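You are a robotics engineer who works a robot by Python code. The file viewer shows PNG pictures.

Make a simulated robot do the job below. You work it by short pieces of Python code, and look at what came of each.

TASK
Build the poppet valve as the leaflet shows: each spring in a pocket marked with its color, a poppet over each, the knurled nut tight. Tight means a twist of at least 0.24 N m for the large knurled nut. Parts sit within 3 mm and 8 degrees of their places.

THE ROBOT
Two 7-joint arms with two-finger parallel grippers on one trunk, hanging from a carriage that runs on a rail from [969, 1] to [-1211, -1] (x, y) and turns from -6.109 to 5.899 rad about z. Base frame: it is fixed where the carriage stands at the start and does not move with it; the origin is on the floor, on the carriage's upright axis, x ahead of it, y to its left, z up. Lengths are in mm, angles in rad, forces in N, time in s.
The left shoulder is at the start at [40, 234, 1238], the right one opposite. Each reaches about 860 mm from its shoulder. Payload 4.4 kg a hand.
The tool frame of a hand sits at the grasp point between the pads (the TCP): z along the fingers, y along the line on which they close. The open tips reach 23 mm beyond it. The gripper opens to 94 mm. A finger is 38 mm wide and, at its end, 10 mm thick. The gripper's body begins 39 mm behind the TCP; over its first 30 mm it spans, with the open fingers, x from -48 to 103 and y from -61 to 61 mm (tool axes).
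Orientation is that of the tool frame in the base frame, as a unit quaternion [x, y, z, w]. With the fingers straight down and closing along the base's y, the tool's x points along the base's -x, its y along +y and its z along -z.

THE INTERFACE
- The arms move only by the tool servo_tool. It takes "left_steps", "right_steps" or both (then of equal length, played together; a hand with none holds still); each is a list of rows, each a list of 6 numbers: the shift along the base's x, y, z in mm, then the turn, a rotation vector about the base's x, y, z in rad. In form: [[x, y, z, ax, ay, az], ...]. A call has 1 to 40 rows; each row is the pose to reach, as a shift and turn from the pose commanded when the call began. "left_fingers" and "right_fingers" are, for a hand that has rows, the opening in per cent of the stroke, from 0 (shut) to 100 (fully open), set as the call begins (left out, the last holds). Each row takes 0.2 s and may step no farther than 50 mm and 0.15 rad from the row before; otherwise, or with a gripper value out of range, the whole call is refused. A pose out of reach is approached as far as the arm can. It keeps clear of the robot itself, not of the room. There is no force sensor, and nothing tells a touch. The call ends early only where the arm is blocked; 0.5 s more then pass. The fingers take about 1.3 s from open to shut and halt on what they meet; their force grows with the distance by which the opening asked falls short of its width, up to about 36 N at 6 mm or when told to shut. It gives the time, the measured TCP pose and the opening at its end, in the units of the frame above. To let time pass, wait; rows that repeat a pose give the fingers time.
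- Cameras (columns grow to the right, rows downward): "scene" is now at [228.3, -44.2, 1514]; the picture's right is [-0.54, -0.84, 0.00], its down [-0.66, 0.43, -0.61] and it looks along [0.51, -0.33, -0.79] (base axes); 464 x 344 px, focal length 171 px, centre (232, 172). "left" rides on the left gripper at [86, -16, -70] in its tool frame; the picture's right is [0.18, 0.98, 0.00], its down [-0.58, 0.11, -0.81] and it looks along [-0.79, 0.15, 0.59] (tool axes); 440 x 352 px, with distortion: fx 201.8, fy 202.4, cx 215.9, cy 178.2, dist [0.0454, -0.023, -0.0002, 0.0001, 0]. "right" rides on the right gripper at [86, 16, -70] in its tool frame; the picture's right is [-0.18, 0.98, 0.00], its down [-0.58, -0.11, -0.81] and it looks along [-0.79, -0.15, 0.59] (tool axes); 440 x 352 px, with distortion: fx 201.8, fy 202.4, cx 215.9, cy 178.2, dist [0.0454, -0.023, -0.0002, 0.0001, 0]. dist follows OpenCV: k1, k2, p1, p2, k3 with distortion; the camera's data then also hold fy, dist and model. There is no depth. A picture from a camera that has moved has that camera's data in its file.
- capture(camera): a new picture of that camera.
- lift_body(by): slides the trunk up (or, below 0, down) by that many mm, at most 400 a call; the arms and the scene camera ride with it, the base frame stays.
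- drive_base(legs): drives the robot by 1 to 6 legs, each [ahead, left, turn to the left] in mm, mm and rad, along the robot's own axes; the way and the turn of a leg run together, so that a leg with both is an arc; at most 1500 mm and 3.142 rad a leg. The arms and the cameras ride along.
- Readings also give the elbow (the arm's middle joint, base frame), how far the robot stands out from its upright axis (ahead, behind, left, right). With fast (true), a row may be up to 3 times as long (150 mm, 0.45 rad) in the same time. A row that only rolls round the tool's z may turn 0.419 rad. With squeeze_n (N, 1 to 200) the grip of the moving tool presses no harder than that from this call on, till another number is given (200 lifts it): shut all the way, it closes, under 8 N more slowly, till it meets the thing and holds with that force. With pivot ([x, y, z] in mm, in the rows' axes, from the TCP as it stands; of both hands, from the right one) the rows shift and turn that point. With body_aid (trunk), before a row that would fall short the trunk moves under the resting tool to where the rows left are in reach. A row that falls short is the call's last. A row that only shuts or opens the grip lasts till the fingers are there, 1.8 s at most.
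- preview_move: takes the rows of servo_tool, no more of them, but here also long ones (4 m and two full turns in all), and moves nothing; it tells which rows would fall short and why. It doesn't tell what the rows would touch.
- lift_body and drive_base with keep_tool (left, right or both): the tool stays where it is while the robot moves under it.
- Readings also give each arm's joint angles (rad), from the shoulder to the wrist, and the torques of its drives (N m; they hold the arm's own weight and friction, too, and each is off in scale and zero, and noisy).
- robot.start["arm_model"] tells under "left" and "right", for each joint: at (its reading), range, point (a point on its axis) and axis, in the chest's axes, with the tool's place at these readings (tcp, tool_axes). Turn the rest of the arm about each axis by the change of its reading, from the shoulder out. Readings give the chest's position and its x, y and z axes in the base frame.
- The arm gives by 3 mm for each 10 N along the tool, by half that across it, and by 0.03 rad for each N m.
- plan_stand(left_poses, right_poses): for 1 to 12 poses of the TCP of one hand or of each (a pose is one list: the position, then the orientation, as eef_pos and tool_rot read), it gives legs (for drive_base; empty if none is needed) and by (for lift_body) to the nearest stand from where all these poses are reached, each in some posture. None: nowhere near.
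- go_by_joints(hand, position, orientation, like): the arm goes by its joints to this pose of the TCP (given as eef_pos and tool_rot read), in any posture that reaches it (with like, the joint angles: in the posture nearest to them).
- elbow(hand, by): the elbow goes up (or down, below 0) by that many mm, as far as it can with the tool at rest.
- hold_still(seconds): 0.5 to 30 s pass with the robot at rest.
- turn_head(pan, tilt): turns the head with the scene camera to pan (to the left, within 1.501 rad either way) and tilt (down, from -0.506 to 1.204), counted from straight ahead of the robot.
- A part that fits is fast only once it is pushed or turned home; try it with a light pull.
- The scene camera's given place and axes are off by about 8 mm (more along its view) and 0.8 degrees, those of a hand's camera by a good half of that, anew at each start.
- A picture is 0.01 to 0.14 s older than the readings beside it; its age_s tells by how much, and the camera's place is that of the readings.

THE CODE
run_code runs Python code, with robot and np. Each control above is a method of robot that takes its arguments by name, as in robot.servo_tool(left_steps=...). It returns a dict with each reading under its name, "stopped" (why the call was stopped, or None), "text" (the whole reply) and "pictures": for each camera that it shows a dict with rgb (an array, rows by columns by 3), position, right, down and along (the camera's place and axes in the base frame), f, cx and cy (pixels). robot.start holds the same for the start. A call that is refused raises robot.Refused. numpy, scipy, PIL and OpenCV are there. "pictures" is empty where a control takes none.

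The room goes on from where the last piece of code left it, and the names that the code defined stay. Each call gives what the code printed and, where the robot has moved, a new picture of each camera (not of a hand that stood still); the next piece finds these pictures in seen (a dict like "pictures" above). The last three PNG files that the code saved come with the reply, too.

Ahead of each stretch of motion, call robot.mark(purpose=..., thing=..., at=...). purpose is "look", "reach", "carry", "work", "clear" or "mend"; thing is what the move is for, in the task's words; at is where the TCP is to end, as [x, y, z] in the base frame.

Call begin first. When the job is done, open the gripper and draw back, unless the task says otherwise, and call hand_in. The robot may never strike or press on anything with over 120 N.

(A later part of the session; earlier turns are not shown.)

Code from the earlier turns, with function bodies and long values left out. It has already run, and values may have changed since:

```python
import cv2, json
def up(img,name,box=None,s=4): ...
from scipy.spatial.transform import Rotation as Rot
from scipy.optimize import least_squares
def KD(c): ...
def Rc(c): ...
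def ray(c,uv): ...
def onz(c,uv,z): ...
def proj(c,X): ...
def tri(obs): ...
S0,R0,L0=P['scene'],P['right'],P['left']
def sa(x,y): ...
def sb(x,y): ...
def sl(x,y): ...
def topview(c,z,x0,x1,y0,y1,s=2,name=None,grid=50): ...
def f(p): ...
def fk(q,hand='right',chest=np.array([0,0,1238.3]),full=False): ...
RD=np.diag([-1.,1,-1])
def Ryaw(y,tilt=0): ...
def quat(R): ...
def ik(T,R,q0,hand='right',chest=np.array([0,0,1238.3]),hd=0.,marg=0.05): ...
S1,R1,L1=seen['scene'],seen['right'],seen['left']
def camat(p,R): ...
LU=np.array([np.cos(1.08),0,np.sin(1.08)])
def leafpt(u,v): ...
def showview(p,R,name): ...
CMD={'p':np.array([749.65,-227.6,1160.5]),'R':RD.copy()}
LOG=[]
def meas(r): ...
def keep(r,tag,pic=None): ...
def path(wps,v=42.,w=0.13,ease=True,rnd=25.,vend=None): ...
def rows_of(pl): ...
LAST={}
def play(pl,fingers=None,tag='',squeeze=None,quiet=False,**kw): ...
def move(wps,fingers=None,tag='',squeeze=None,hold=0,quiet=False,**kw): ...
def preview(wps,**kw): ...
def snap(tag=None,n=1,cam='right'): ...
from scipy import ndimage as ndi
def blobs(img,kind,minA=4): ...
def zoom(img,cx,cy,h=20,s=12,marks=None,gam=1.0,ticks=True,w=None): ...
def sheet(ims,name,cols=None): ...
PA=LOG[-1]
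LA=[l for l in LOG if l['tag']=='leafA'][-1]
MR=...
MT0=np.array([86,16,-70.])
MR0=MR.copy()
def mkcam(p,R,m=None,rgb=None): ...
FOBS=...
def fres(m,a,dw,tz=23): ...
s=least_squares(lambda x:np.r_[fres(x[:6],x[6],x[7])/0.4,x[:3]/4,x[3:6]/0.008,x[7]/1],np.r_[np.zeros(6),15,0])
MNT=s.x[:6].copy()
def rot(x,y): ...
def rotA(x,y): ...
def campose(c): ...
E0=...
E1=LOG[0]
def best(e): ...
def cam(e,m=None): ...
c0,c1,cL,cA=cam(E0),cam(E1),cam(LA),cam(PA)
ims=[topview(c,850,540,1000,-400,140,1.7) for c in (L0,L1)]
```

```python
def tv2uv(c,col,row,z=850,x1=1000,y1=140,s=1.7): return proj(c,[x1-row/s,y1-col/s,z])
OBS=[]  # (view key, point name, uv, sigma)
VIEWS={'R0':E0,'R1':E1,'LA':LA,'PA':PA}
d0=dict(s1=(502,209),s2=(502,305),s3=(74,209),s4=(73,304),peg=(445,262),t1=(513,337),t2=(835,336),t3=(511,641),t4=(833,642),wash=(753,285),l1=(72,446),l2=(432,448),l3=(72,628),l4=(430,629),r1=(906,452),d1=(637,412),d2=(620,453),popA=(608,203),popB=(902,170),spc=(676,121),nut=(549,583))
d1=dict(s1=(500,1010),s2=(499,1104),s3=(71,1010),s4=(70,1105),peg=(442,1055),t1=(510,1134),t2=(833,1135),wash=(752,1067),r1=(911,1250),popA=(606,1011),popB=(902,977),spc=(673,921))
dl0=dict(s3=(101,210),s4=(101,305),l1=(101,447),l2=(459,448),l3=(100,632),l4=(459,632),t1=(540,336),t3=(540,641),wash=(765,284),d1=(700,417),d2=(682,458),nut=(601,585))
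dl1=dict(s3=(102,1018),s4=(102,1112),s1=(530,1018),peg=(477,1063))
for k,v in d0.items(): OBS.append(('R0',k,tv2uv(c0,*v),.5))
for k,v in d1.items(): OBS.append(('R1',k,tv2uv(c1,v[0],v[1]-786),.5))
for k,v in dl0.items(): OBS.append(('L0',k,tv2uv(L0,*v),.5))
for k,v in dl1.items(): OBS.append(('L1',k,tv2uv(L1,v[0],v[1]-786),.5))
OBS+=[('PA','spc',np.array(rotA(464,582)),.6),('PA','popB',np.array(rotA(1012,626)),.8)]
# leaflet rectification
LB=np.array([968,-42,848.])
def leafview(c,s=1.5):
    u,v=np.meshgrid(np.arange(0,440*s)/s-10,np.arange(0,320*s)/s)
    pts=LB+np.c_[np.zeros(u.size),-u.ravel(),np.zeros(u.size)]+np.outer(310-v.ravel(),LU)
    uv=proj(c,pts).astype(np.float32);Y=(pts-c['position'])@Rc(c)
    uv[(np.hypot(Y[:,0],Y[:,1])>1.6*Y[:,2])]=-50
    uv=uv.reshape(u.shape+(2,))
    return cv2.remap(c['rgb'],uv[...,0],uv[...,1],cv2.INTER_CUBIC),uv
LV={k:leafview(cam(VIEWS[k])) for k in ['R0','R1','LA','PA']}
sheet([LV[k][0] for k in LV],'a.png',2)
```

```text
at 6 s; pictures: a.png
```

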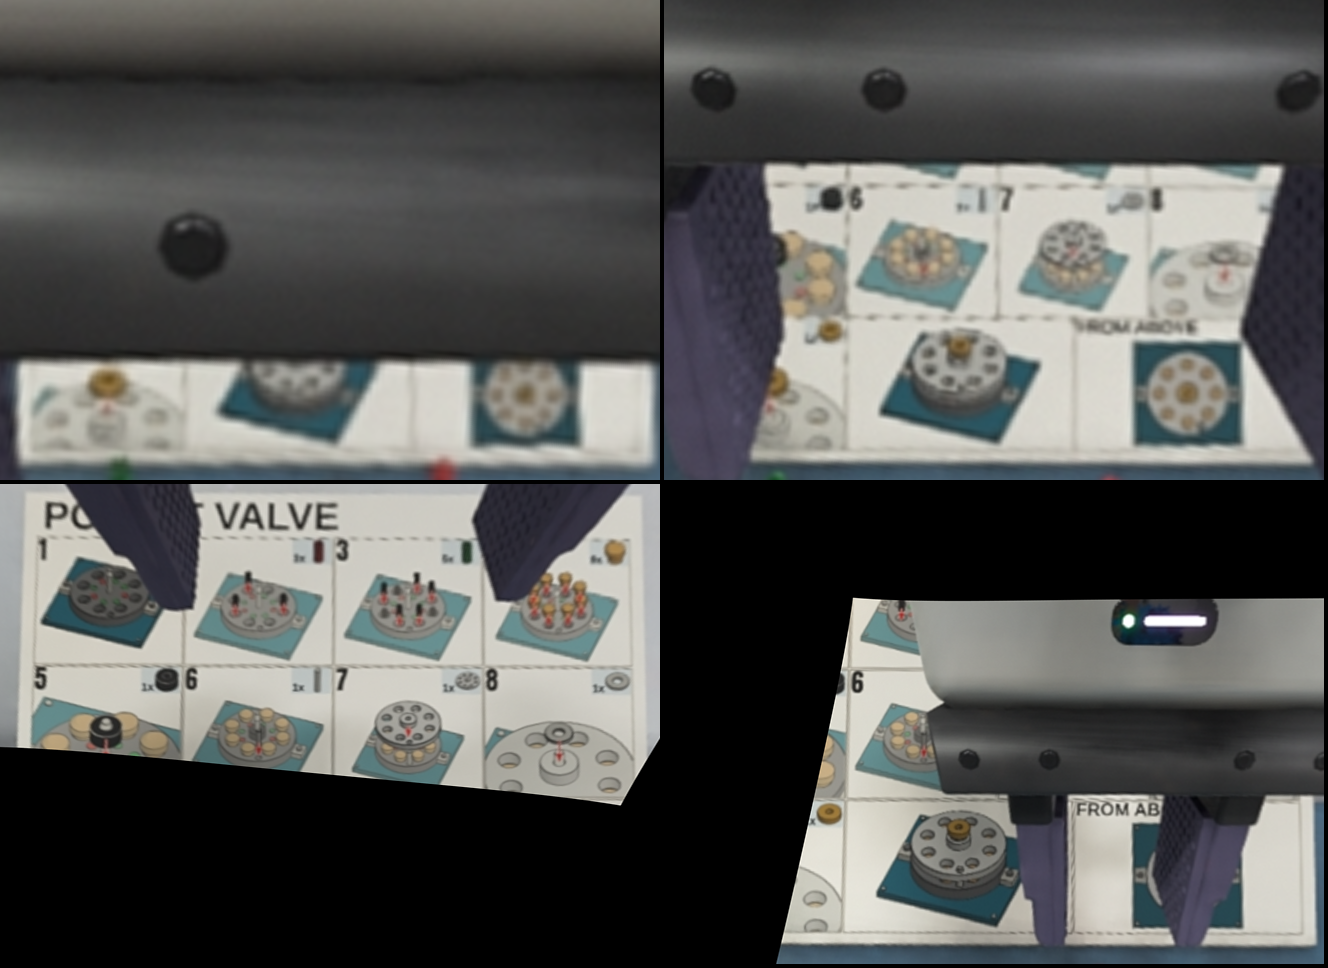

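```python
def ncc(a,b,x,y,h=14,sr=8,blur=(0,0)):
    A=cv2.cvtColor(a,cv2.COLOR_RGB2GRAY).astype(np.float32);B=cv2.cvtColor(b,cv2.COLOR_RGB2GRAY).astype(np.float32)
    if blur[0]:A=cv2.GaussianBlur(A,(0,0),blur[0])
    if blur[1]:B=cv2.GaussianBlur(B,(0,0),blur[1])
    T=A[y-h:y+h+1,x-h:x+h+1];S=B[y-h-sr:y+h+sr+1,x-h-sr:x+h+sr+1]
    m=cv2.matchTemplate(S,T,cv2.TM_CCOEFF_NORMED);j,i=np.unravel_index(m.argmax(),m.shape)
    if not(0<i<2*sr and 0<j<2*sr): return None,0
    dx=.5*(m[j,i-1]-m[j,i+1])/(m[j,i-1]-2*m[j,i]+m[j,i+1]);dy=.5*(m[j-1,i]-m[j+1,i])/(m[j-1,i]-2*m[j,i]+m[j+1,i])
    return np.array([x+i-sr+dx,y+j-sr+dy]),m.max()
def lookup(uvm,xy): return np.array([ndi.map_coordinates(uvm[...,k],[[xy[1]],[xy[0]]],order=1)[0] for k in (0,1)])
cand={'f6':((192,198),['LA','PA']),'f7':((342,198),['LA']),'f8':((492,198),['LA']),'p6':((218,268),['LA','PA']),'p6t':((228,230),['LA','PA']),'p7':((408,240),['LA']),'w8':((560,262),['LA']),'nutico':((166,330),['PA']),'asm':((298,345),['PA']),'asm2':((225,402),['PA','R0']),'asm3':((335,432),['PA','R0']),'from':((435,330),['PA']),'sq':((475,440),['PA','R0']),'sq2':((576,440),['PA','R0']),'p6r':((315,235),['LA'])}
for k,(xy,vs) in cand.items():
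    OBS.append(('R1',k,lookup(LV['R1'][1],xy),.3))
    for v in vs:
        q,sc=ncc(LV['R1'][0],LV[v][0],*xy,h=12,blur=(0,1.2) if v!='R0' else (1,0))
        print(k,v,None if q is None else q-xy,round(float(sc),2),end=' | ')
        if sc>.8: OBS.append((v,k,lookup(LV[v][1],q),.4))
from scipy.sparse import lil_matrix
LEFT={'L0':L0,'L1':L1}
def leftcam(c,m):
    d=dict(c);M=Rot.from_rotvec(m[3:]).as_matrix()@Rc(c);d['position']=c['position']+m[:3];d['right'],d['down'],d['along']=M.T;return d
PTS={}
def BA(verbose=True,extra=None):
    global MNT
    from collections import Counter
    cnt=Counter(o[1] for o in OBS);obs=[o for o in OBS if cnt[o[1]]>1]
    names=sorted({o[1] for o in obs});vk=sorted({o[0] for o in obs});ni={n:i for i,n in enumerate(names)}
    base={k:best(VIEWS[k]) for k in vk if k in VIEWS}
    def cams(x):
        cs={}
        for i,k in enumerate(vk):
            d=x[14+6*i:20+6*i]
            if k in base: cs[k]=mkcam(base[k][0]+d[:3],Rot.from_rotvec(d[3:]/1000).as_matrix()@base[k][1],np.r_[x[:3],x[3:6]/1000])
            else: cs[k]=leftcam(LEFT[k],np.r_[x[8:11]+d[:3]*2,(x[11:14]+d[3:])/1000])
        return cs
    x0=np.r_[MNT[:3],MNT[3:]*1000,17.7,1.8,np.zeros(6+6*len(vk))];o0=len(x0)
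    cs=cams(x0)
    x0=np.r_[x0,np.concatenate([PTS[n] if n in PTS else tri([(cs[o[0]],o[2]) for o in obs if o[1]==n])[0] for n in names])]
    grp={k:(np.array([ni[o[1]] for o in obs if o[0]==k]),np.array([o[2] for o in obs if o[0]==k]),np.array([o[3] for o in obs if o[0]==k])) for k in vk}
    def f(x):
        cs=cams(x);X=x[o0:].reshape(-1,3)
        r=[((proj(cs[k],X[grp[k][0]])-grp[k][1])/grp[k][2][:,None]).ravel() for k in vk]
        d=x[14:o0].reshape(-1,6)
        r+=[fres(np.r_[x[:3],x[3:6]/1000],x[6],x[7])/.5,x[:3]/4,x[3:6]/8,[x[7]/1.5],x[8:11]/4,x[11:14]/8,(d[:,:3]/.4).ravel(),(d[:,3:]/1.2).ravel()]
        if extra: r.append(extra({n:X[i] for n,i in ni.items()}))
        return np.concatenate(r)
    s=least_squares(f,x0,loss='soft_l1',f_scale=2,x_scale='jac',max_nfev=30);x=s.x
    sd=np.sqrt(np.diag(np.linalg.pinv(s.jac.T@s.jac)))
    MNT=np.r_[x[:3],x[3:6]/1000]
    for n,i in ni.items(): PTS[n]=x[o0+3*i:o0+3*i+3].copy()
    for i,k in enumerate(vk):
        d=x[14+6*i:20+6*i]
        if k in base: VIEWS[k]['ba']=(base[k][0]+d[:3],Rot.from_rotvec(d[3:]/1000).as_matrix()@base[k][1])
    print('\nmount',x[:8],'sd',sd[:8],'left',x[8:14],'rms',np.sqrt(np.mean(s.fun**2)))
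    if verbose:
        for i,k in enumerate(vk): print(k,x[14+6*i:20+6*i])
        for n,i in ni.items(): print(n,PTS[n],sd[o0+3*i:o0+3*i+3])
    return x
xba=BA()
```

```text
f6 LA [-0.65 -3.86] 0.95 | f6 PA [ 1.42 -0.72] 0.95 | f7 LA [-0.82 -3.59] 0.95 | f8 LA [-0.64 -3.78] 0.94 | p6 LA [-1.24 -4.04] 0.9 | p6 PA [ 0.06 -1.52] 0.87 | p6t LA [-0.95 -3.72] 0.98 | p6t PA [ 0.66 -1.33] 0.98 | p7 LA [-1.32 -3.59] 0.81 | w8 LA [-1.67 -4.33] 0.93 | nutico PA [-0.56 -1.63] 0.94 | asm PA [-0.54 -2.26] 0.94 | asm2 PA [-3.24 -1.4 ] 0.99 | asm2 R0 [ 2.96 -0.19] 0.99 | asm3 PA [-1.65 -0.69] 0.98 | asm3 R0 [ 1.7  -0.46] 0.99 | from PA [-0.05 -1.95] 0.88 | sq PA [-1.24 -1.41] 0.98 | sq R0 [1.64 0.99] 0.99 | sq2 PA [ 0.47 -1.28] 0.98 | sq2 R0 [2.27 0.23] 0.99 | p6r LA [ 0.01 -4.2 ] 0.98 | 
mount [  7.92   0.25  -4.78  -4.5   -4.86 -11.56  17.99   2.77] sd [0.51 0.32 0.6  2.21 1.92 1.48 0.2  0.46] left [ 1.76  3.09 -2.03  3.02 -3.67  2.25] rms 0.39660405995026693
L0 [-0.21 -0.07 -0.13 -0.05  0.46 -0.31]
L1 [ 0.24  0.13  0.09  0.12 -0.54  0.36]
LA [-0.16 -0.11 -0.25 -0.1   0.42 -0.17]
PA [ 0.1   0.08  0.12  0.02 -0.21  0.01]
R0 [ 0.12  0.09  0.08  0.22 -0.24  0.56]
R1 [-0.08 -0.09  0.05 -0.18 -0.04 -0.19]
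asm [1004.07 -230.33  922.38] [1.93 0.78 1.42]
asm2 [ 983.64 -182.16  890.99] [1.4  0.89 1.29]
asm3 [ 974.87 -254.78  872.9 ] [1.86 0.7  1.96]
d1 [ 727.26 -232.03  882.5 ] [2.2  1.42 2.56]
d2 [ 705.54 -222.88  881.89] [2.05 1.35 2.51]
f6 [1051.97 -159.45 1007.21] [1.45 0.75 0.79]
f7 [1051.65 -259.6  1007.32] [4.75 0.57 2.31]
f8 [1050.86 -359.46 1007.9 ] [6.71 2.76 3.23]
from [1009.08 -321.45  930.85] [3.4  0.73 2.27]
l1 [725.29  88.43 865.28] [2.11 1.63 2.53]
l2 [ 727.6  -115.64  862.  ] [2.07 1.16 2.5 ]
l3 [621.76  88.54 864.16] [1.53 1.61 2.37]
l4 [ 622.44 -115.11  862.97] [1.52 1.07 2.34]
nut [ 640.13 -184.01  875.72] [1.67 1.13 2.41]
nutico [1008.88 -142.48  930.6 ] [1.4  0.98 1.05]
p6 [1029.03 -176.89  966.68] [1.46 0.73 0.92]
p6r [1041.92 -241.92  984.78] [4.55 0.6  2.69]
p6t [1041.13 -183.64  988.78] [1.49 0.7  0.84]
p7 [1036.6  -303.07  983.73] [9.73 1.98 5.81]
peg [ 834.58 -123.37  864.9 ] [1.38 0.93 2.1 ]
popA [ 856.87 -216.12  871.05] [2.58 0.96 3.65]
popB [ 876.95 -382.13  870.2 ] [1.22 1.27 2.35]
r1 [ 724.69 -389.29  863.78] [1.2  1.63 2.8 ]
s1 [ 861.62 -155.51  863.1 ] [1.52 0.93 2.16]
s2 [ 807.54 -155.48  864.09] [1.82 1.02 3.14]
s3 [860.35  87.93 864.82] [1.44 1.39 1.9 ]
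s4 [806.41  88.12 865.08] [1.25 1.36 1.8 ]
spc [ 911.03 -254.33  865.72] [1.35 0.77 2.11]
sq [ 973.52 -347.12  867.55] [3.23 1.18 3.62]
sq2 [ 973.86 -414.68  867.27] [3.04 2.15 3.38]
t1 [ 791.15 -161.5   862.32] [1.33 0.87 2.14]
t2 [ 790.36 -345.79  863.64] [1.7  1.41 3.09]
t3 [ 617.19 -161.22  861.98] [1.57 1.09 2.44]
w8 [1034.6  -406.34  968.27] [6.3  3.91 4.25]
wash [ 835.08 -302.66  850.33] [1.9  1.24 2.83]
at 6 s; pictures: none, as the robot has not moved
```

```python
def circ(C,r,n=48,R=None):
    a=np.linspace(0,2*np.pi,n+1);P_=np.c_[r*np.cos(a),r*np.sin(a),np.zeros(n+1)]
    return np.array(C)+(P_ if R is None else P_@R.T)
def hull_uv(c,rings):
    uv=proj(c,np.vstack(rings)).astype(np.float32)
    return cv2.convexHull(uv)[:,0].astype(float)
def sdist(poly,q):
    a=poly;b=np.roll(poly,-1,0);d=b-a;L=np.linalg.norm(d,axis=1);k=L>1e-6;a,d,L=a[k],d[k],L[k]
    n=np.c_[d[:,1],-d[:,0]]/L[:,None]
    if np.mean(np.sum(n*(a-a.mean(0)),1))<0:n=-n
    return np.max(np.einsum('ijk,jk->ij',q[:,None]-a[None],n),1)
def score(img,kind):
    f=img.astype(np.float32);R_,G,B=f[...,0],f[...,1],f[...,2]
    if kind=='r': return (R_-np.maximum(G,B)*0-(G+B)/2)
    if kind=='g': return (G-(R_+B)/2)
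    if kind=='p': return (R_-B)
def outline(img,kind,uv,h=30,frac=.5,S=4):
    sc=score(img,kind);x0,y0=int(uv[0])-h,int(uv[1])-h
    M=np.array([[S,0,-(x0-.5)*S-.5],[0,S,-(y0-.5)*S-.5]],float)
    z=cv2.warpAffine(sc,M,(2*h*S,2*h*S),flags=cv2.INTER_CUBIC,borderMode=cv2.BORDER_REPLICATE)
    bg=np.median(z);c=h*S;loc=z[c-8*S:c+8*S,c-8*S:c+8*S];fg=np.median(loc[loc>bg+.5*(loc.max()-bg)])
    m=ndi.binary_fill_holes(z>bg+frac*(fg-bg));lab,n=ndi.label(m)
    cs=ndi.center_of_mass(m,lab,range(1,n+1));ar=ndi.sum(m,lab,range(1,n+1))
    k=1+int(np.argmin([np.hypot(a-c,b-c)+(1e3 if s_<6*S*S else 0) for (a,b),s_ in zip(cs,ar)]))
    ct=max(cv2.findContours((lab==k).astype(np.uint8),cv2.RETR_EXTERNAL,cv2.CHAIN_APPROX_NONE)[0],key=len)[:,0].astype(float)
    ct=ct+ .5*(ct-ct.mean(0))/np.linalg.norm(ct-ct.mean(0),axis=1)[:,None]
    return ((ct+.5)/S+[x0-.5,y0-.5])[::2]
cA=cam(PA)
ol=outline(cA['rgb'],'r',(219.5,94))
for zt in (846,850,854):
    s=least_squares(lambda x:sdist(hull_uv(cA,[circ([x[0],x[1],zt],x[2]),circ([x[0],x[1],zt+x[3]],x[2])]),ol),[930,-319,5,25],loss='soft_l1',f_scale=.3,diff_step=1e-4,x_scale=1)
    print(zt,s.x,np.std(s.fun))
sheet([zoom(cA['rgb'],220,96,20,14,marks=[(ol,(0,255,0),'l')])],'a.png')
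```

```text
846 [ 933.71 -318.8     6.15   25.89] 0.20195058032431326
850 [ 931.47 -318.5     6.02   25.35] 0.20195853796202015
854 [ 929.22 -318.19    5.9    24.82] 0.2019565031187812
at 6 s; pictures: a.png
```

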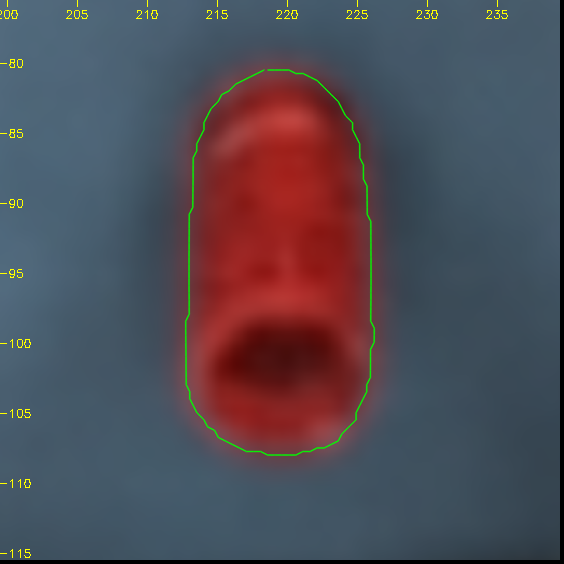

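```python
e=move([([931.5,-318.5,907],Ryaw(0))],fingers=26,tag='A2',hold=1)
e=snap('A2',2);A2=e
c=cam(e);print(best(e)[0])
uv=proj(c,[931.5,-318.5,863]);print(uv)
ol2=outline(c['rgb'],'r',uv,h=36)
def fitcyl(views,x0,fix=None):
    def f(x):
        return np.concatenate([sdist(hull_uv(c,[circ([x[0],x[1],x[2]],x[3]),circ([x[0],x[1],x[2]+x[4]],x[3])]),o) for c,o in views]+([fix(x)] if fix else []))
    s=least_squares(f,x0,loss='soft_l1',f_scale=.3);return s.x,np.std(s.fun)
print(fitcyl([(c,ol2),(cA,ol)],[931,-318,850,6,25]))
for zt in (846,850,854): print(fitcyl([(c,ol2)],[931,-318,850,6,25],lambda x:np.full(50,x[2]-zt)))
sheet([zoom(c['rgb'],215,140,50,9,marks=[(ol2,(0,255,0),'l')],gam=.7,w=60)],'a.png')
```

```text
A2 n 3 t 7.0 p [ 929.6 -316.9  906.7] dp [-1.9  1.6 -0.3] dr(mrad) [-4. -4.  0.] w 26.5 stop None 
   q [ 1.13  0.61 -1.22  1.08  1.21 -1.48  0.42] tq [23.01  2.4   6.03  1.18  0.28 -0.11 -0.08] chest [ 284.9   -0.7 1237.1]
[ 930.01 -317.35  906.67]
[214.28 124.91]
(array([ 930.71, -318.23,  851.47,    5.96,   24.57]), np.float64(0.5147575539997762))
(array([ 934.33, -318.63,  846.12,    6.03,   25.04]), np.float64(0.620164671361995))
(array([ 931.6 , -318.21,  850.07,    5.91,   24.91]), np.float64(0.5122510184558005))
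(array([ 928.9 , -318.  ,  853.92,    5.94,   24.06]), np.float64(0.5197169497256041))
at 7 s; pictures: scene, right, a.png
```

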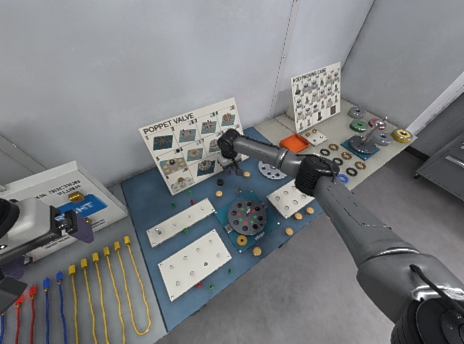

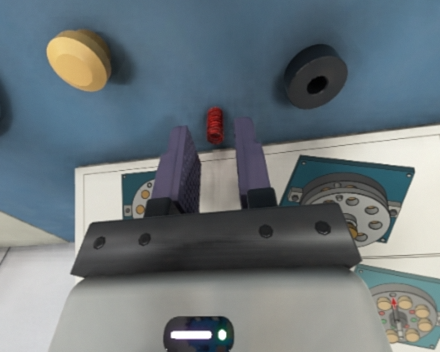

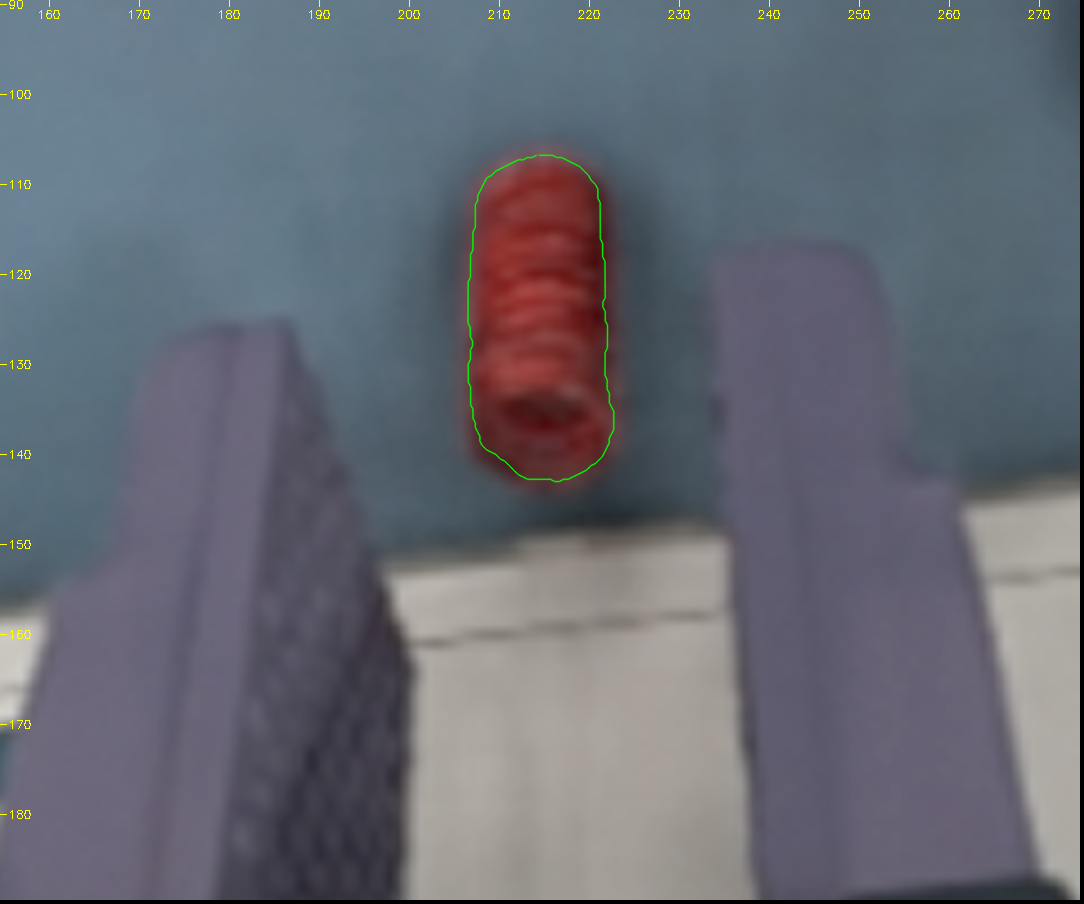

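```python
e=move([([932,-319.2,891.3],Ryaw(0))],tag='A3',hold=1)
print(best(e)[0])
def grip(w=0,squeeze=15,tag='grip',n=1):
    return play([(CMD['p'].copy(),CMD['R'].copy())]*n,fingers=w,squeeze=squeeze,tag=tag)
e=grip(0,15)
e=snap('Agrip',2);AG=e;c=cam(e)
print(best(e)[0])
sheet([zoom(c['rgb'],215,140,50,9,gam=.6,w=60)],'a.png')
```

```text
A3 n 2 t 7.7 p [ 932.7 -319.4  890.3] dp [ 0.7 -0.2 -1. ] dr(mrad) [-4. -4.  0.] w 26.5 stop None 
   q [ 1.12  0.59 -1.23  1.04  1.2  -1.45  0.41] tq [23.7   2.6   6.03  1.79  0.42 -0.19 -0.07] chest [ 285.    -0.8 1237.2]
[ 932.39 -319.21  890.51]
grip n 1 t 9.3 p [ 932.7 -319.2  890.4] dp [ 0.7  0.  -0.9] dr(mrad) [-4. -4.  0.] w 11.1 stop None 
   q [ 1.12  0.59 -1.23  1.04  1.2  -1.45  0.41] tq [23.57  2.87  5.98  1.15  0.46 -0.17 -0.19] chest [ 284.9   -0.6 1237.1]
[ 932.43 -318.78  890.95]
at 9 s; pictures: scene, right, a.png
```

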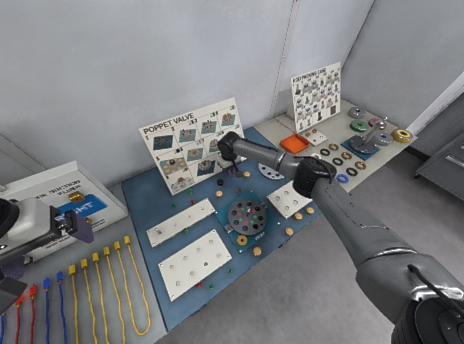

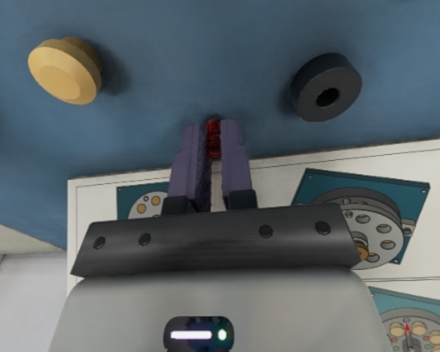

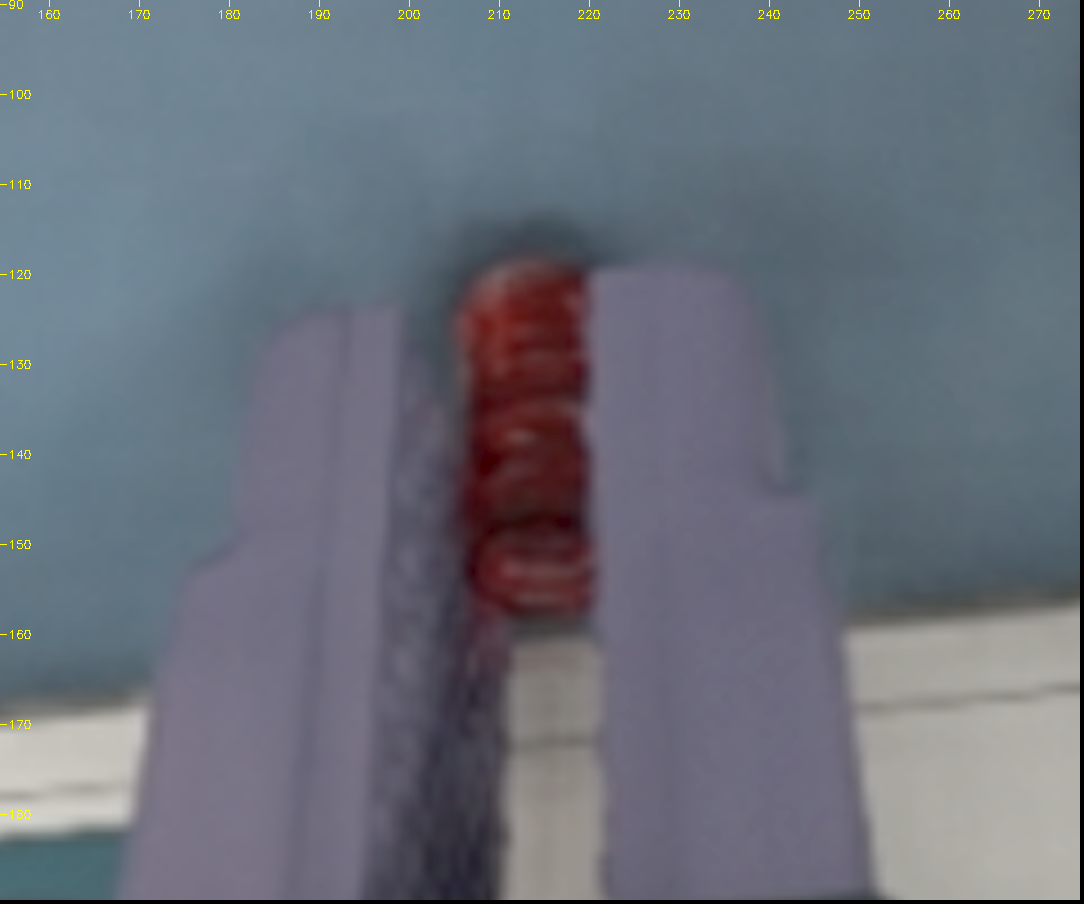

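```python
robot.mark(purpose="carry",thing="red spring",at=[705,-308,908])
e=move([([930,-319,920],None,30),([900,-318,955]),([708,-308,955])],tag='H1',hold=1)
e=snap('H1',3);H1=e;c=cam(e)
print(best(e)[0])
up(c['rgb'][::-1,::-1],'a.png',(60,130,380,352),4.2)
topview(c,882,610,800,-350,-160,5,'b.png',grid=10);
```

```text
Traceback (most recent call last):
  File "code22", line 3, in <module>
    e=move([([930,-319,920],None,30),([900,-318,955]),([708,-308,955])],tag='H1',hold=1)
  File "code9", line 51, in move
    pl=path(wps,**kw);pl+= [pl[-1]]*hold
  File "code9", line 20, in path
    d=Ps[i+1]-Ps[i];rv=Rot.from_matrix(Rs[i+1]@Rs[i].T).as_rotvec()
                                       ~~~~~~~^~~~~~~~
ValueError: matmul: Input operand 0 does not have enough dimensions (has 0, gufunc core with signature (n?,k),(k,m?)->(n?,m?) requires 1)
at 9 s; pictures: none, as the robot has not moved
```

```python
e=move([([930,-319,920],None,30),([900,-318,955],None),([708,-308,955],None)],tag='H1',hold=1)
e=snap('H1',3);H1=e;c=cam(e)
print(best(e)[0])
up(c['rgb'][::-1,::-1],'a.png',(60,130,380,352),4.2)
topview(c,882,610,800,-350,-160,5,'b.png',grid=10);
```

```text
H1 n 9 t 11.3 p [ 708.3 -306.9  954.6] dp [ 0.3  1.1 -0.4] dr(mrad) [-2. -2.  0.] w 11.1 stop None 
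   q [ 0.96  1.09 -1.2   2.09  1.25 -1.55  0.94] tq [14.17  5.99  6.91  1.03  0.47 -0.13 -0.17] chest [ 283.5   -0.8 1237.3]
[ 707.93 -307.51  954.63]
at 11 s; pictures: scene, right, a.png, b.png
```

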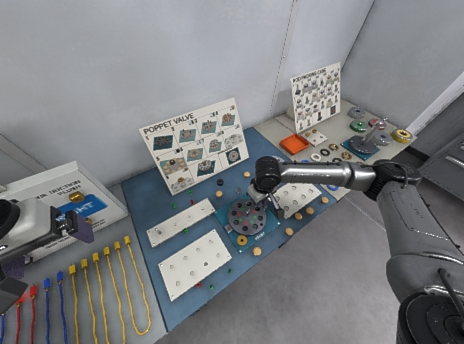

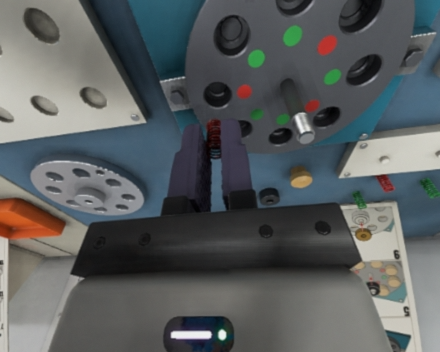

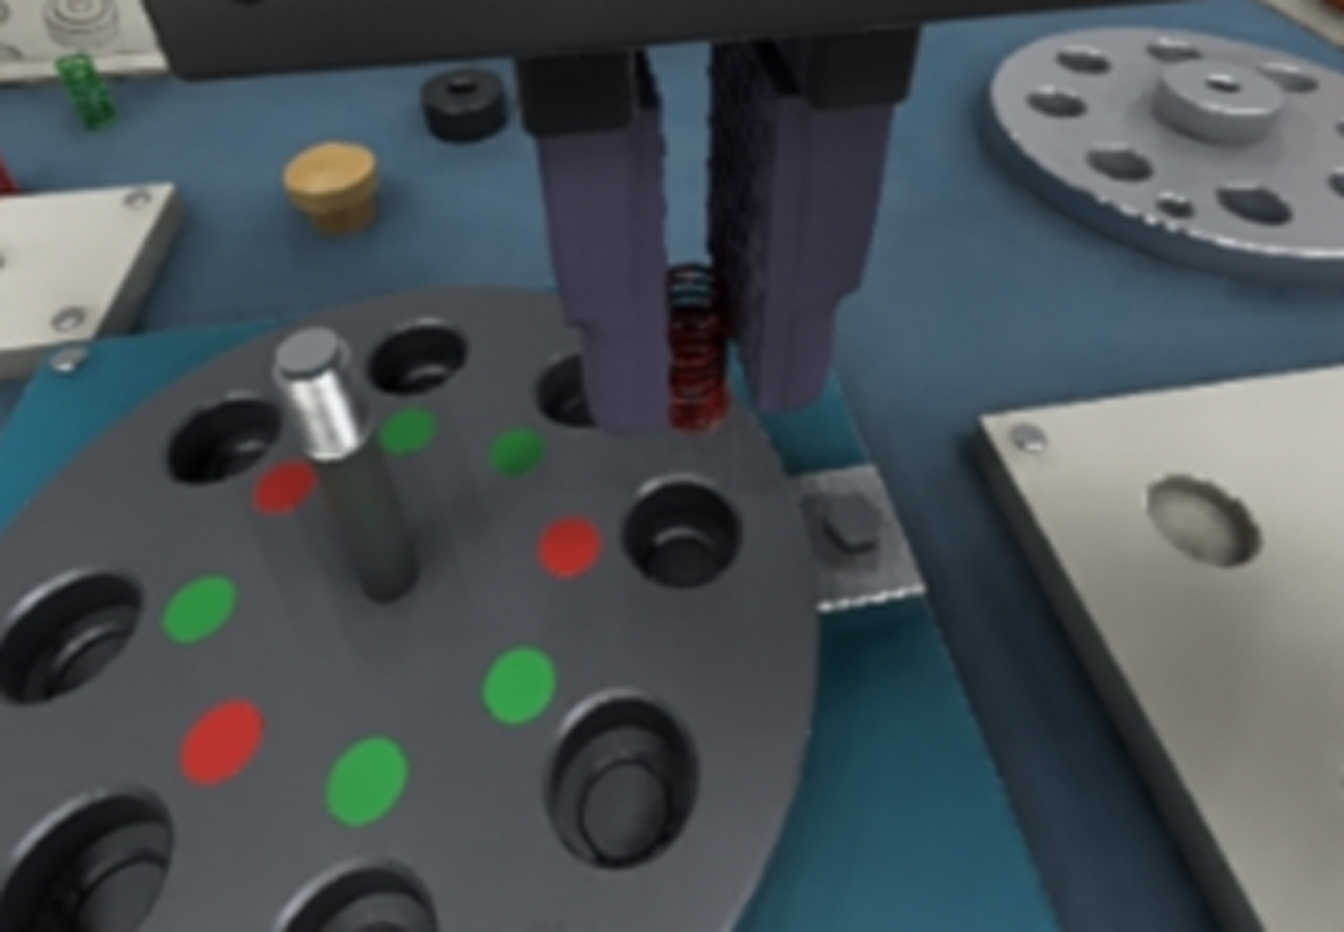

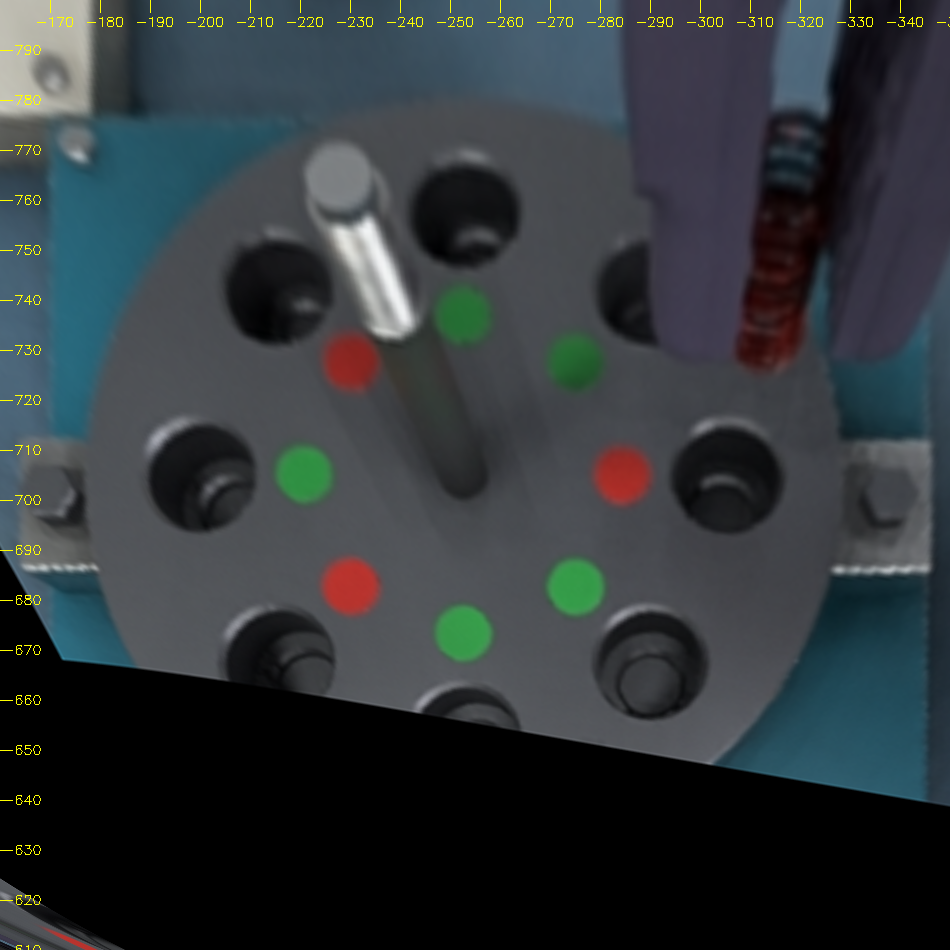

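```python
VC=np.array([705.,-252.6,882.]);VA=0.;RDOT=31.8;RPOC=52.6
DOTCOL='grgrggrg'   # k*45deg from +x, counter-clockwise
def dotpos(k,r=None):
    a=VA+k*np.pi/4;return VC+(r or RDOT)*np.array([np.cos(a),np.sin(a),0])
def rect(c,C,h,s=8,R=None):
    g=(np.arange(2*h*s)+.5)/s-h
    X,Y=np.meshgrid(-g,-g,indexing='ij')
    P_=np.c_[X.ravel(),Y.ravel(),np.zeros(X.size)]
    pts=np.array(C)+(P_ if R is None else P_@R.T)
    uv=proj(c,pts).astype(np.float32);Yc=(pts-c['position'])@Rc(c)
    uv[(np.hypot(Yc[:,0],Yc[:,1])>1.6*Yc[:,2])]=-50
    uv=uv.reshape(X.shape+(2,))
    ok=(uv[...,0]>0)&(uv[...,0]<c['rgb'].shape[1]-1)&(uv[...,1]>0)&(uv[...,1]<c['rgb'].shape[0]-1)
    return cv2.remap(c['rgb'],uv[...,0],uv[...,1],cv2.INTER_CUBIC),X,Y,ok
def fitcirc(P_,r0=None):
    c0_=P_.mean(0);r=r0 or np.linalg.norm(P_-c0_,axis=1).mean()
    s=least_squares(lambda x:np.linalg.norm(P_-x[:2],axis=1)-(r0 or x[2]),[*c0_,r],loss='cauchy',f_scale=.15)
    return s.x,s.fun
def finddot(c,k,h=10,off=np.zeros(3)):
    C=dotpos(k)+off;im,X,Y,ok=rect(c,C,h);sc=score(im,DOTCOL[k])
    if sc.max()<22: return None
    m=(sc>.5*np.percentile(sc[sc>.5*sc.max()],60))&ok
    lab,n=ndi.label(m)
    if n==0: return None
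    ar=ndi.sum(m,lab,range(1,n+1));m=lab==1+ar.argmax()
    ct=max(cv2.findContours(m.astype(np.uint8),cv2.RETR_EXTERNAL,cv2.CHAIN_APPROX_NONE)[0],key=len)[:,0]
    P_=np.c_[X[ct[:,1],ct[:,0]],Y[ct[:,1],ct[:,0]]]
    if len(P_)<20: return None
    x,res=fitcirc(P_);inl=np.mean(abs(res)<.35)
    if inl<.8 or not 5<x[2]<6.6: return None
    return C+[x[0],x[1],0],x[2],inl
def adddots(key,e,sig=.25,off=np.zeros(3),quiet=False):
    VIEWS[key]=e;c=cam(e);n=0
    OBS[:]=[o for o in OBS if not(o[0]==key and o[1].startswith('D'))]
    for k in range(8):
        d=finddot(c,k,off=off)
        if d: 
            OBS.append((key,'D%d'%k,proj(c,d[0]),sig));n+=1
            if not quiet: print(key,k,d[0],round(d[1],2),round(d[2],2))
    return n
OBS[:]=[(o[0],{'d1':'D1','d2':'D2'}.get(o[1],o[1]),o[2],o[3]) for o in OBS]
adddots('H1',H1);adddots('R0',E0,.3);adddots('R1',E1,.3)
cH=cam(H1)
topview(cH,864,660,960,-560,-60,2.6,'a.png',grid=20);
sheet([rect(cam(e),[911,-254,866],25)[0] for e in (E1,PA,A2,AG,H1)]+[rect(cam(e),[877,-382,871],25)[0] for e in (E1,PA,A2,AG)]+[rect(cH,[857,-216,871],25)[0]],'b.png',5)
```

```text
H1 0 [ 737.02 -252.59  882.  ] 5.45 1.0
H1 1 [ 727.67 -230.11  882.  ] 5.41 1.0
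H1 2 [ 705.26 -220.76  882.  ] 5.46 1.0
H1 3 [ 682.77 -230.06  882.  ] 5.48 1.0
H1 4 [ 673.44 -252.62  882.  ] 5.47 1.0
H1 5 [ 682.67 -275.06  882.  ] 5.49 1.0
H1 6 [ 704.93 -284.39  882.  ] 5.45 1.0
H1 7 [ 727.8  -274.94  882.  ] 5.4 1.0
at 11 s; pictures: a.png
```

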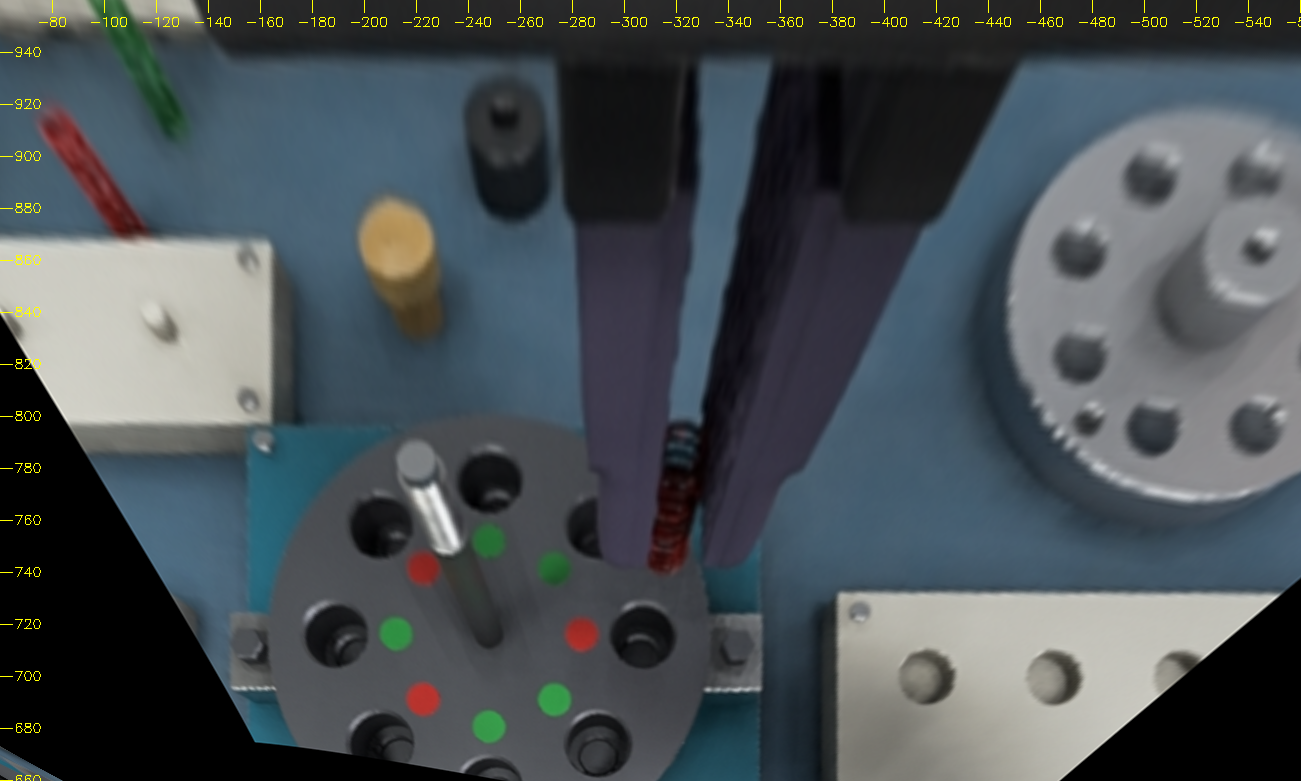

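```python
sheet([rect(cam(e),[911,-254,866],25,5)[0] for e in (E1,PA,A2,AG,H1)]+[rect(cam(e),[877,-382,871],25,5)[0] for e in (E1,PA,A2,AG)]+[rect(cH,[857,-216,871],25,5)[0]]+[rect(cam(E0),VC,50,2.5)[0],rect(cam(E1),VC,50,2.5)[0],rect(cam(E1),[857,-216,871],25,5)[0]],'lm.png',5)
```

```text
at 11 s; pictures: lm.png
```

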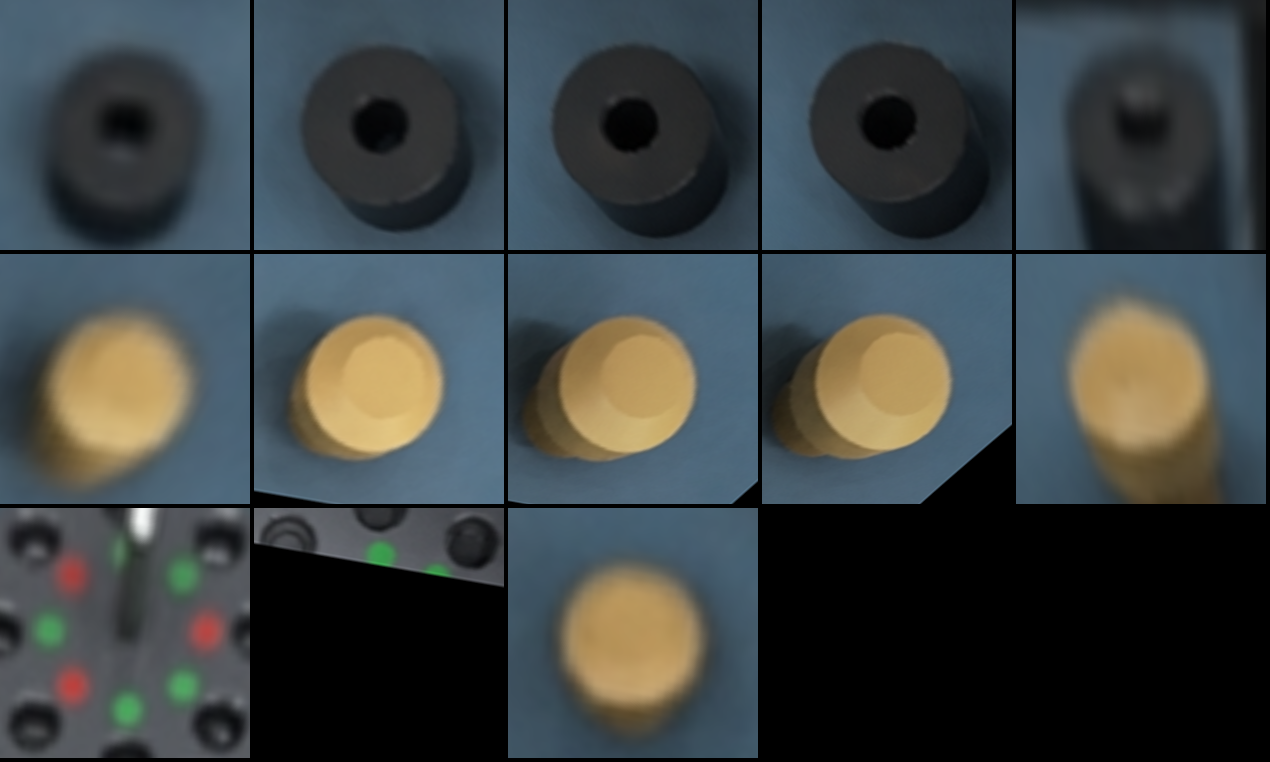

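```python
def samp(img,uv):
    return np.stack([ndi.map_coordinates(img[...,k].astype(np.float32),[uv[:,1],uv[:,0]],order=3,mode='nearest') for k in range(3)],1)
def edgefit(c,C,r,sr=2.,ang=(0,360),pol=0,kind=None,fixr=False,n=60,it=2,R=None,minG=2):
    # circle edge in plane through C; pol=+1: brighter outside
    C=np.array(C,float);R=np.eye(3) if R is None else R
    for _ in range(it):
        A=np.radians(np.concatenate([np.linspace(a,b,max(4,int(n*(b-a)/360)),endpoint=False) for a,b in np.reshape(ang,(-1,2))]))
        t=np.arange(-sr,sr+.01,.1);D=np.c_[np.cos(A),np.sin(A),0*A]
        pts=C+((r+t)[None,:,None]*D[:,None,:])@R.T
        uv=proj(c,pts.reshape(-1,3));v=samp(c['rgb'],uv).reshape(len(A),len(t),3)
        ok=((uv[:,0]>0)&(uv[:,0]<439)&(uv[:,1]>0)&(uv[:,1]<351)).reshape(len(A),len(t)).all(1)
        v=ndi.gaussian_filter1d(v,1.5,axis=0,mode='nearest') if False else v
        if kind: g=np.gradient(score(v,kind),axis=1)*10;g=g*pol if pol else abs(g)
        elif pol: g=np.gradient(v.mean(2),axis=1)*10*pol
        else: g=np.linalg.norm(np.gradient(v,axis=1),axis=2)*10
        g=ndi.gaussian_filter1d(g,2,axis=1);j=g.argmax(1);ok&=(j>0)&(j<len(t)-1)&(g.max(1)>minG)
        P_=((r+t[j])[:,None]*D[:,:2])[ok]
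        if len(P_)<6: return None
        s=least_squares(lambda x:np.r_[np.linalg.norm(P_-x[:2],axis=1)-(r if fixr else x[2]),1e-3*(x[2]-r)],[0,0,r],loss='cauchy',f_scale=.2)
        C=C+R@[s.x[0],s.x[1],0];r=r if fixr else s.x[2];sr=min(sr,1.5)
    return C,r,float(np.mean(abs(s.fun)<.3)),len(P_)
for k,e in [('PA',PA),('A2',A2),('AG',AG)]:
    VIEWS[k]=e;c=cam(e);o=edgefit(c,[911,-254,866],5.5,pol=1);o2=edgefit(c,[877,-382,871],13.5,kind='p',pol=-1,ang=(-130,40));print(k,o,o2)
    OBS[:]=[x for x in OBS if not(x[0]==k and x[1] in('spc','popB'))]
    OBS.append((k,'spc',proj(c,o[0]),.25));OBS.append((k,'popB2',proj(c,o2[0]),.3))
for k,v in dict(s1=(248,259),s2=(248,399),t1=(264,440),r1=(860,611)).items(): OBS.append(('H1',k,tv2uv(cH,*v,z=864,x1=960,y1=-60,s=2.6),.4))
OBS.append(('H1','spc',proj(cH,[911+1.5,-254,866]),.7))
for key,e,ks in [('R0',E0,[1,2,3,4,5,6,7]),('R1',E1,[0])]:
    OBS[:]=[o for o in OBS if not(o[0]==key and o[1].startswith('D'))]
    for k in ks:
        o=edgefit(cam(e),dotpos(k),5.3,kind=DOTCOL[k],pol=-1,sr=2.5,ang=(0,360) if key=='R0' else (-110,110));print(key,k,o)
        OBS.append((key,'D%d'%k,proj(cam(e),o[0]),.25))
def ringprior(X):
    D=np.array([X['D%d'%k] for k in range(8)]);z=D[:,2]
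    return (z-z.mean())/.1
xba=BA(False,ringprior)
print({k:PTS[k] for k in PTS if k[0] in 'D' or k in('spc','popB2','s1','t1','wash','r1')})
```

```text
PA (array([ 910.75, -254.28,  866.  ]), np.float64(5.50035462937616), 0.8852459016393442, 60) (array([ 876.02, -381.17,  871.  ]), np.float64(13.490661902423842), 1.0, 28)
A2 (array([ 910.98, -253.67,  866.  ]), np.float64(5.393364712981858), 0.9016393442622951, 60) (array([ 875.86, -380.9 ,  871.  ]), np.float64(13.564519627527709), 1.0, 28)
AG (array([ 911.41, -254.42,  866.  ]), np.float64(5.408661610740811), 0.8852459016393442, 60) (array([ 876.33, -381.23,  871.  ]), np.float64(13.50265457859504), 1.0, 28)
R0 1 (array([ 728.21, -231.56,  882.  ]), np.float64(5.420325198239578), 0.7868852459016393, 60)
R0 2 (array([ 705.89, -222.73,  882.  ]), np.float64(5.27665641541143), 0.6885245901639344, 60)
R0 3 (array([ 683.63, -231.49,  882.  ]), np.float64(5.381503882122896), 0.7868852459016393, 60)
R0 4 (array([ 674.11, -253.44,  882.  ]), np.float64(5.0832332912040545), 0.8688524590163934, 60)
R0 5 (array([ 683.6 , -275.91,  882.  ]), np.float64(5.28599840440761), 0.8852459016393442, 60)
R0 6 (array([ 705.37, -285.17,  882.  ]), np.float64(5.534726573655287), 0.8852459016393442, 60)
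R0 7 (array([ 727.43, -275.7 ,  882.  ]), np.float64(5.650144057015934), 0.6885245901639344, 60)
R1 0 (array([ 735.86, -253.48,  882.  ]), np.float64(5.4050040017657865), 1.0, 36)

mount [  7.93   0.28  -4.72  -4.12  -5.23 -11.62  17.99   2.76] sd [0.51 0.27 0.54 1.67 1.49 1.37 0.2  0.44] left [ 1.33  2.75 -1.87  2.3  -4.09  2.29] rms 0.39521493033600863
{'r1': array([ 724.44, -389.9 ,  864.93]), 's1': array([ 860.89, -155.55,  863.88]), 'spc': array([ 910.42, -254.53,  866.94]), 't1': array([ 790.62, -161.85,  863.98]), 'wash': array([ 834.22, -302.5 ,  851.85]), 'D0': array([ 735.16, -253.35,  884.4 ]), 'D1': array([ 725.91, -231.3 ,  884.41]), 'D2': array([ 703.88, -222.12,  884.41]), 'D3': array([ 681.8 , -231.24,  884.41]), 'D4': array([ 672.63, -253.37,  884.4 ]), 'D5': array([ 681.7 , -275.43,  884.41]), 'D6': array([ 703.56, -284.6 ,  884.41]), 'D7': array([ 725.99, -275.32,  884.41]), 'popB2': array([ 876.29, -381.53,  870.37])}
at 11 s; pictures: none, as the robot has not moved
```

```python
def updV():
    global VC,RDOT,VA
    D=np.array([PTS['D%d'%k] for k in range(8)]);VC=D.mean(0);d=D-VC
    RDOT=np.hypot(d[:,0],d[:,1]).mean();VA=np.mean([(np.arctan2(d[k,1],d[k,0])-k*np.pi/4+np.pi)%(2*np.pi)-np.pi for k in range(8)])
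    print('VC',VC,'RDOT',RDOT,'VA',VA)
updV();cH=cam(H1)
RPOC=RDOT*52.6/31.8
for k in (0,1,2,5,6):
    o=edgefit(cH,dotpos(k,RPOC),11,sr=1.5,pol=1,ang=(100,260));print(k,o,np.linalg.norm(o[0]-VC))
def rview(c,C,h,s,gam=.55,rings=[]):
    im=rect(c,C,h,s)[0];im=np.ascontiguousarray((255*(im/255.)**gam).astype(np.uint8))
    for t in range(-int(h)+1,int(h)):
        if t%5==0:
            q=int((h-t)*s);cv2.line(im,(q,0),(q,6),(255,255,0));cv2.putText(im,str(t),(q-8,18),0,.4,(255,255,0));cv2.line(im,(0,q),(6,q),(255,255,0));cv2.putText(im,str(t),(8,q+4),0,.4,(255,255,0))
    for P_,col in rings:
        uv=onz(c,proj(c,P_),C[2])-C;q=np.c_[(h-uv[:,1])*s-.5,(h-uv[:,0])*s-.5]
        cv2.polylines(im,[np.round(q*16).astype(np.int32)],False,col,1,cv2.LINE_AA,4)
    return im
ims=[]
for k in (5,6,2):
    C=dotpos(k,RPOC);ims.append(rview(cH,C,15,14))
for k in (5,6,2):
    C=dotpos(k,RPOC);ims.append(rview(cH,C,15,14,rings=[(circ(C,11.2),(255,0,0)),(circ(C-[0,0,11],7.3),(0,255,0)),(circ(C-[0,0,15],6.5),(0,255,255))]))
sheet(ims,'pk.png',3)
sheet([zoom(cH['rgb'],300,110,40,10,gam=.7,marks=[(proj(cH,circ(VC+[0,0,h],r)),(255,0,0),'l') for h,r in((0,4.5),(38,4.5),(58,4))])],'st.png')
```

```text
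VC [ 703.83 -253.34  884.41] RDOT 31.23720518678251 VA -0.0011230375897512967
0 (array([ 755.49, -253.57,  884.41]), np.float64(10.950164739389562), 0.9629629629629629, 26) 51.66453108926852
1 (array([ 739.43, -217.04,  884.41]), np.float64(10.164609971446588), 0.8518518518518519, 26) 50.84535153757833
2 (array([ 702.99, -202.  ,  884.41]), np.float64(10.366691381911268), 0.8518518518518519, 26) 51.34491207366054
5 (array([ 667.09, -290.09,  884.41]), np.float64(11.503884116229893), 1.0, 25) 51.96246745146394
6 (array([ 703.02, -305.42,  884.41]), np.float64(10.801158499314893), 0.9259259259259259, 26) 52.085242591149296
at 11 s; pictures: pk.png, st.png
```

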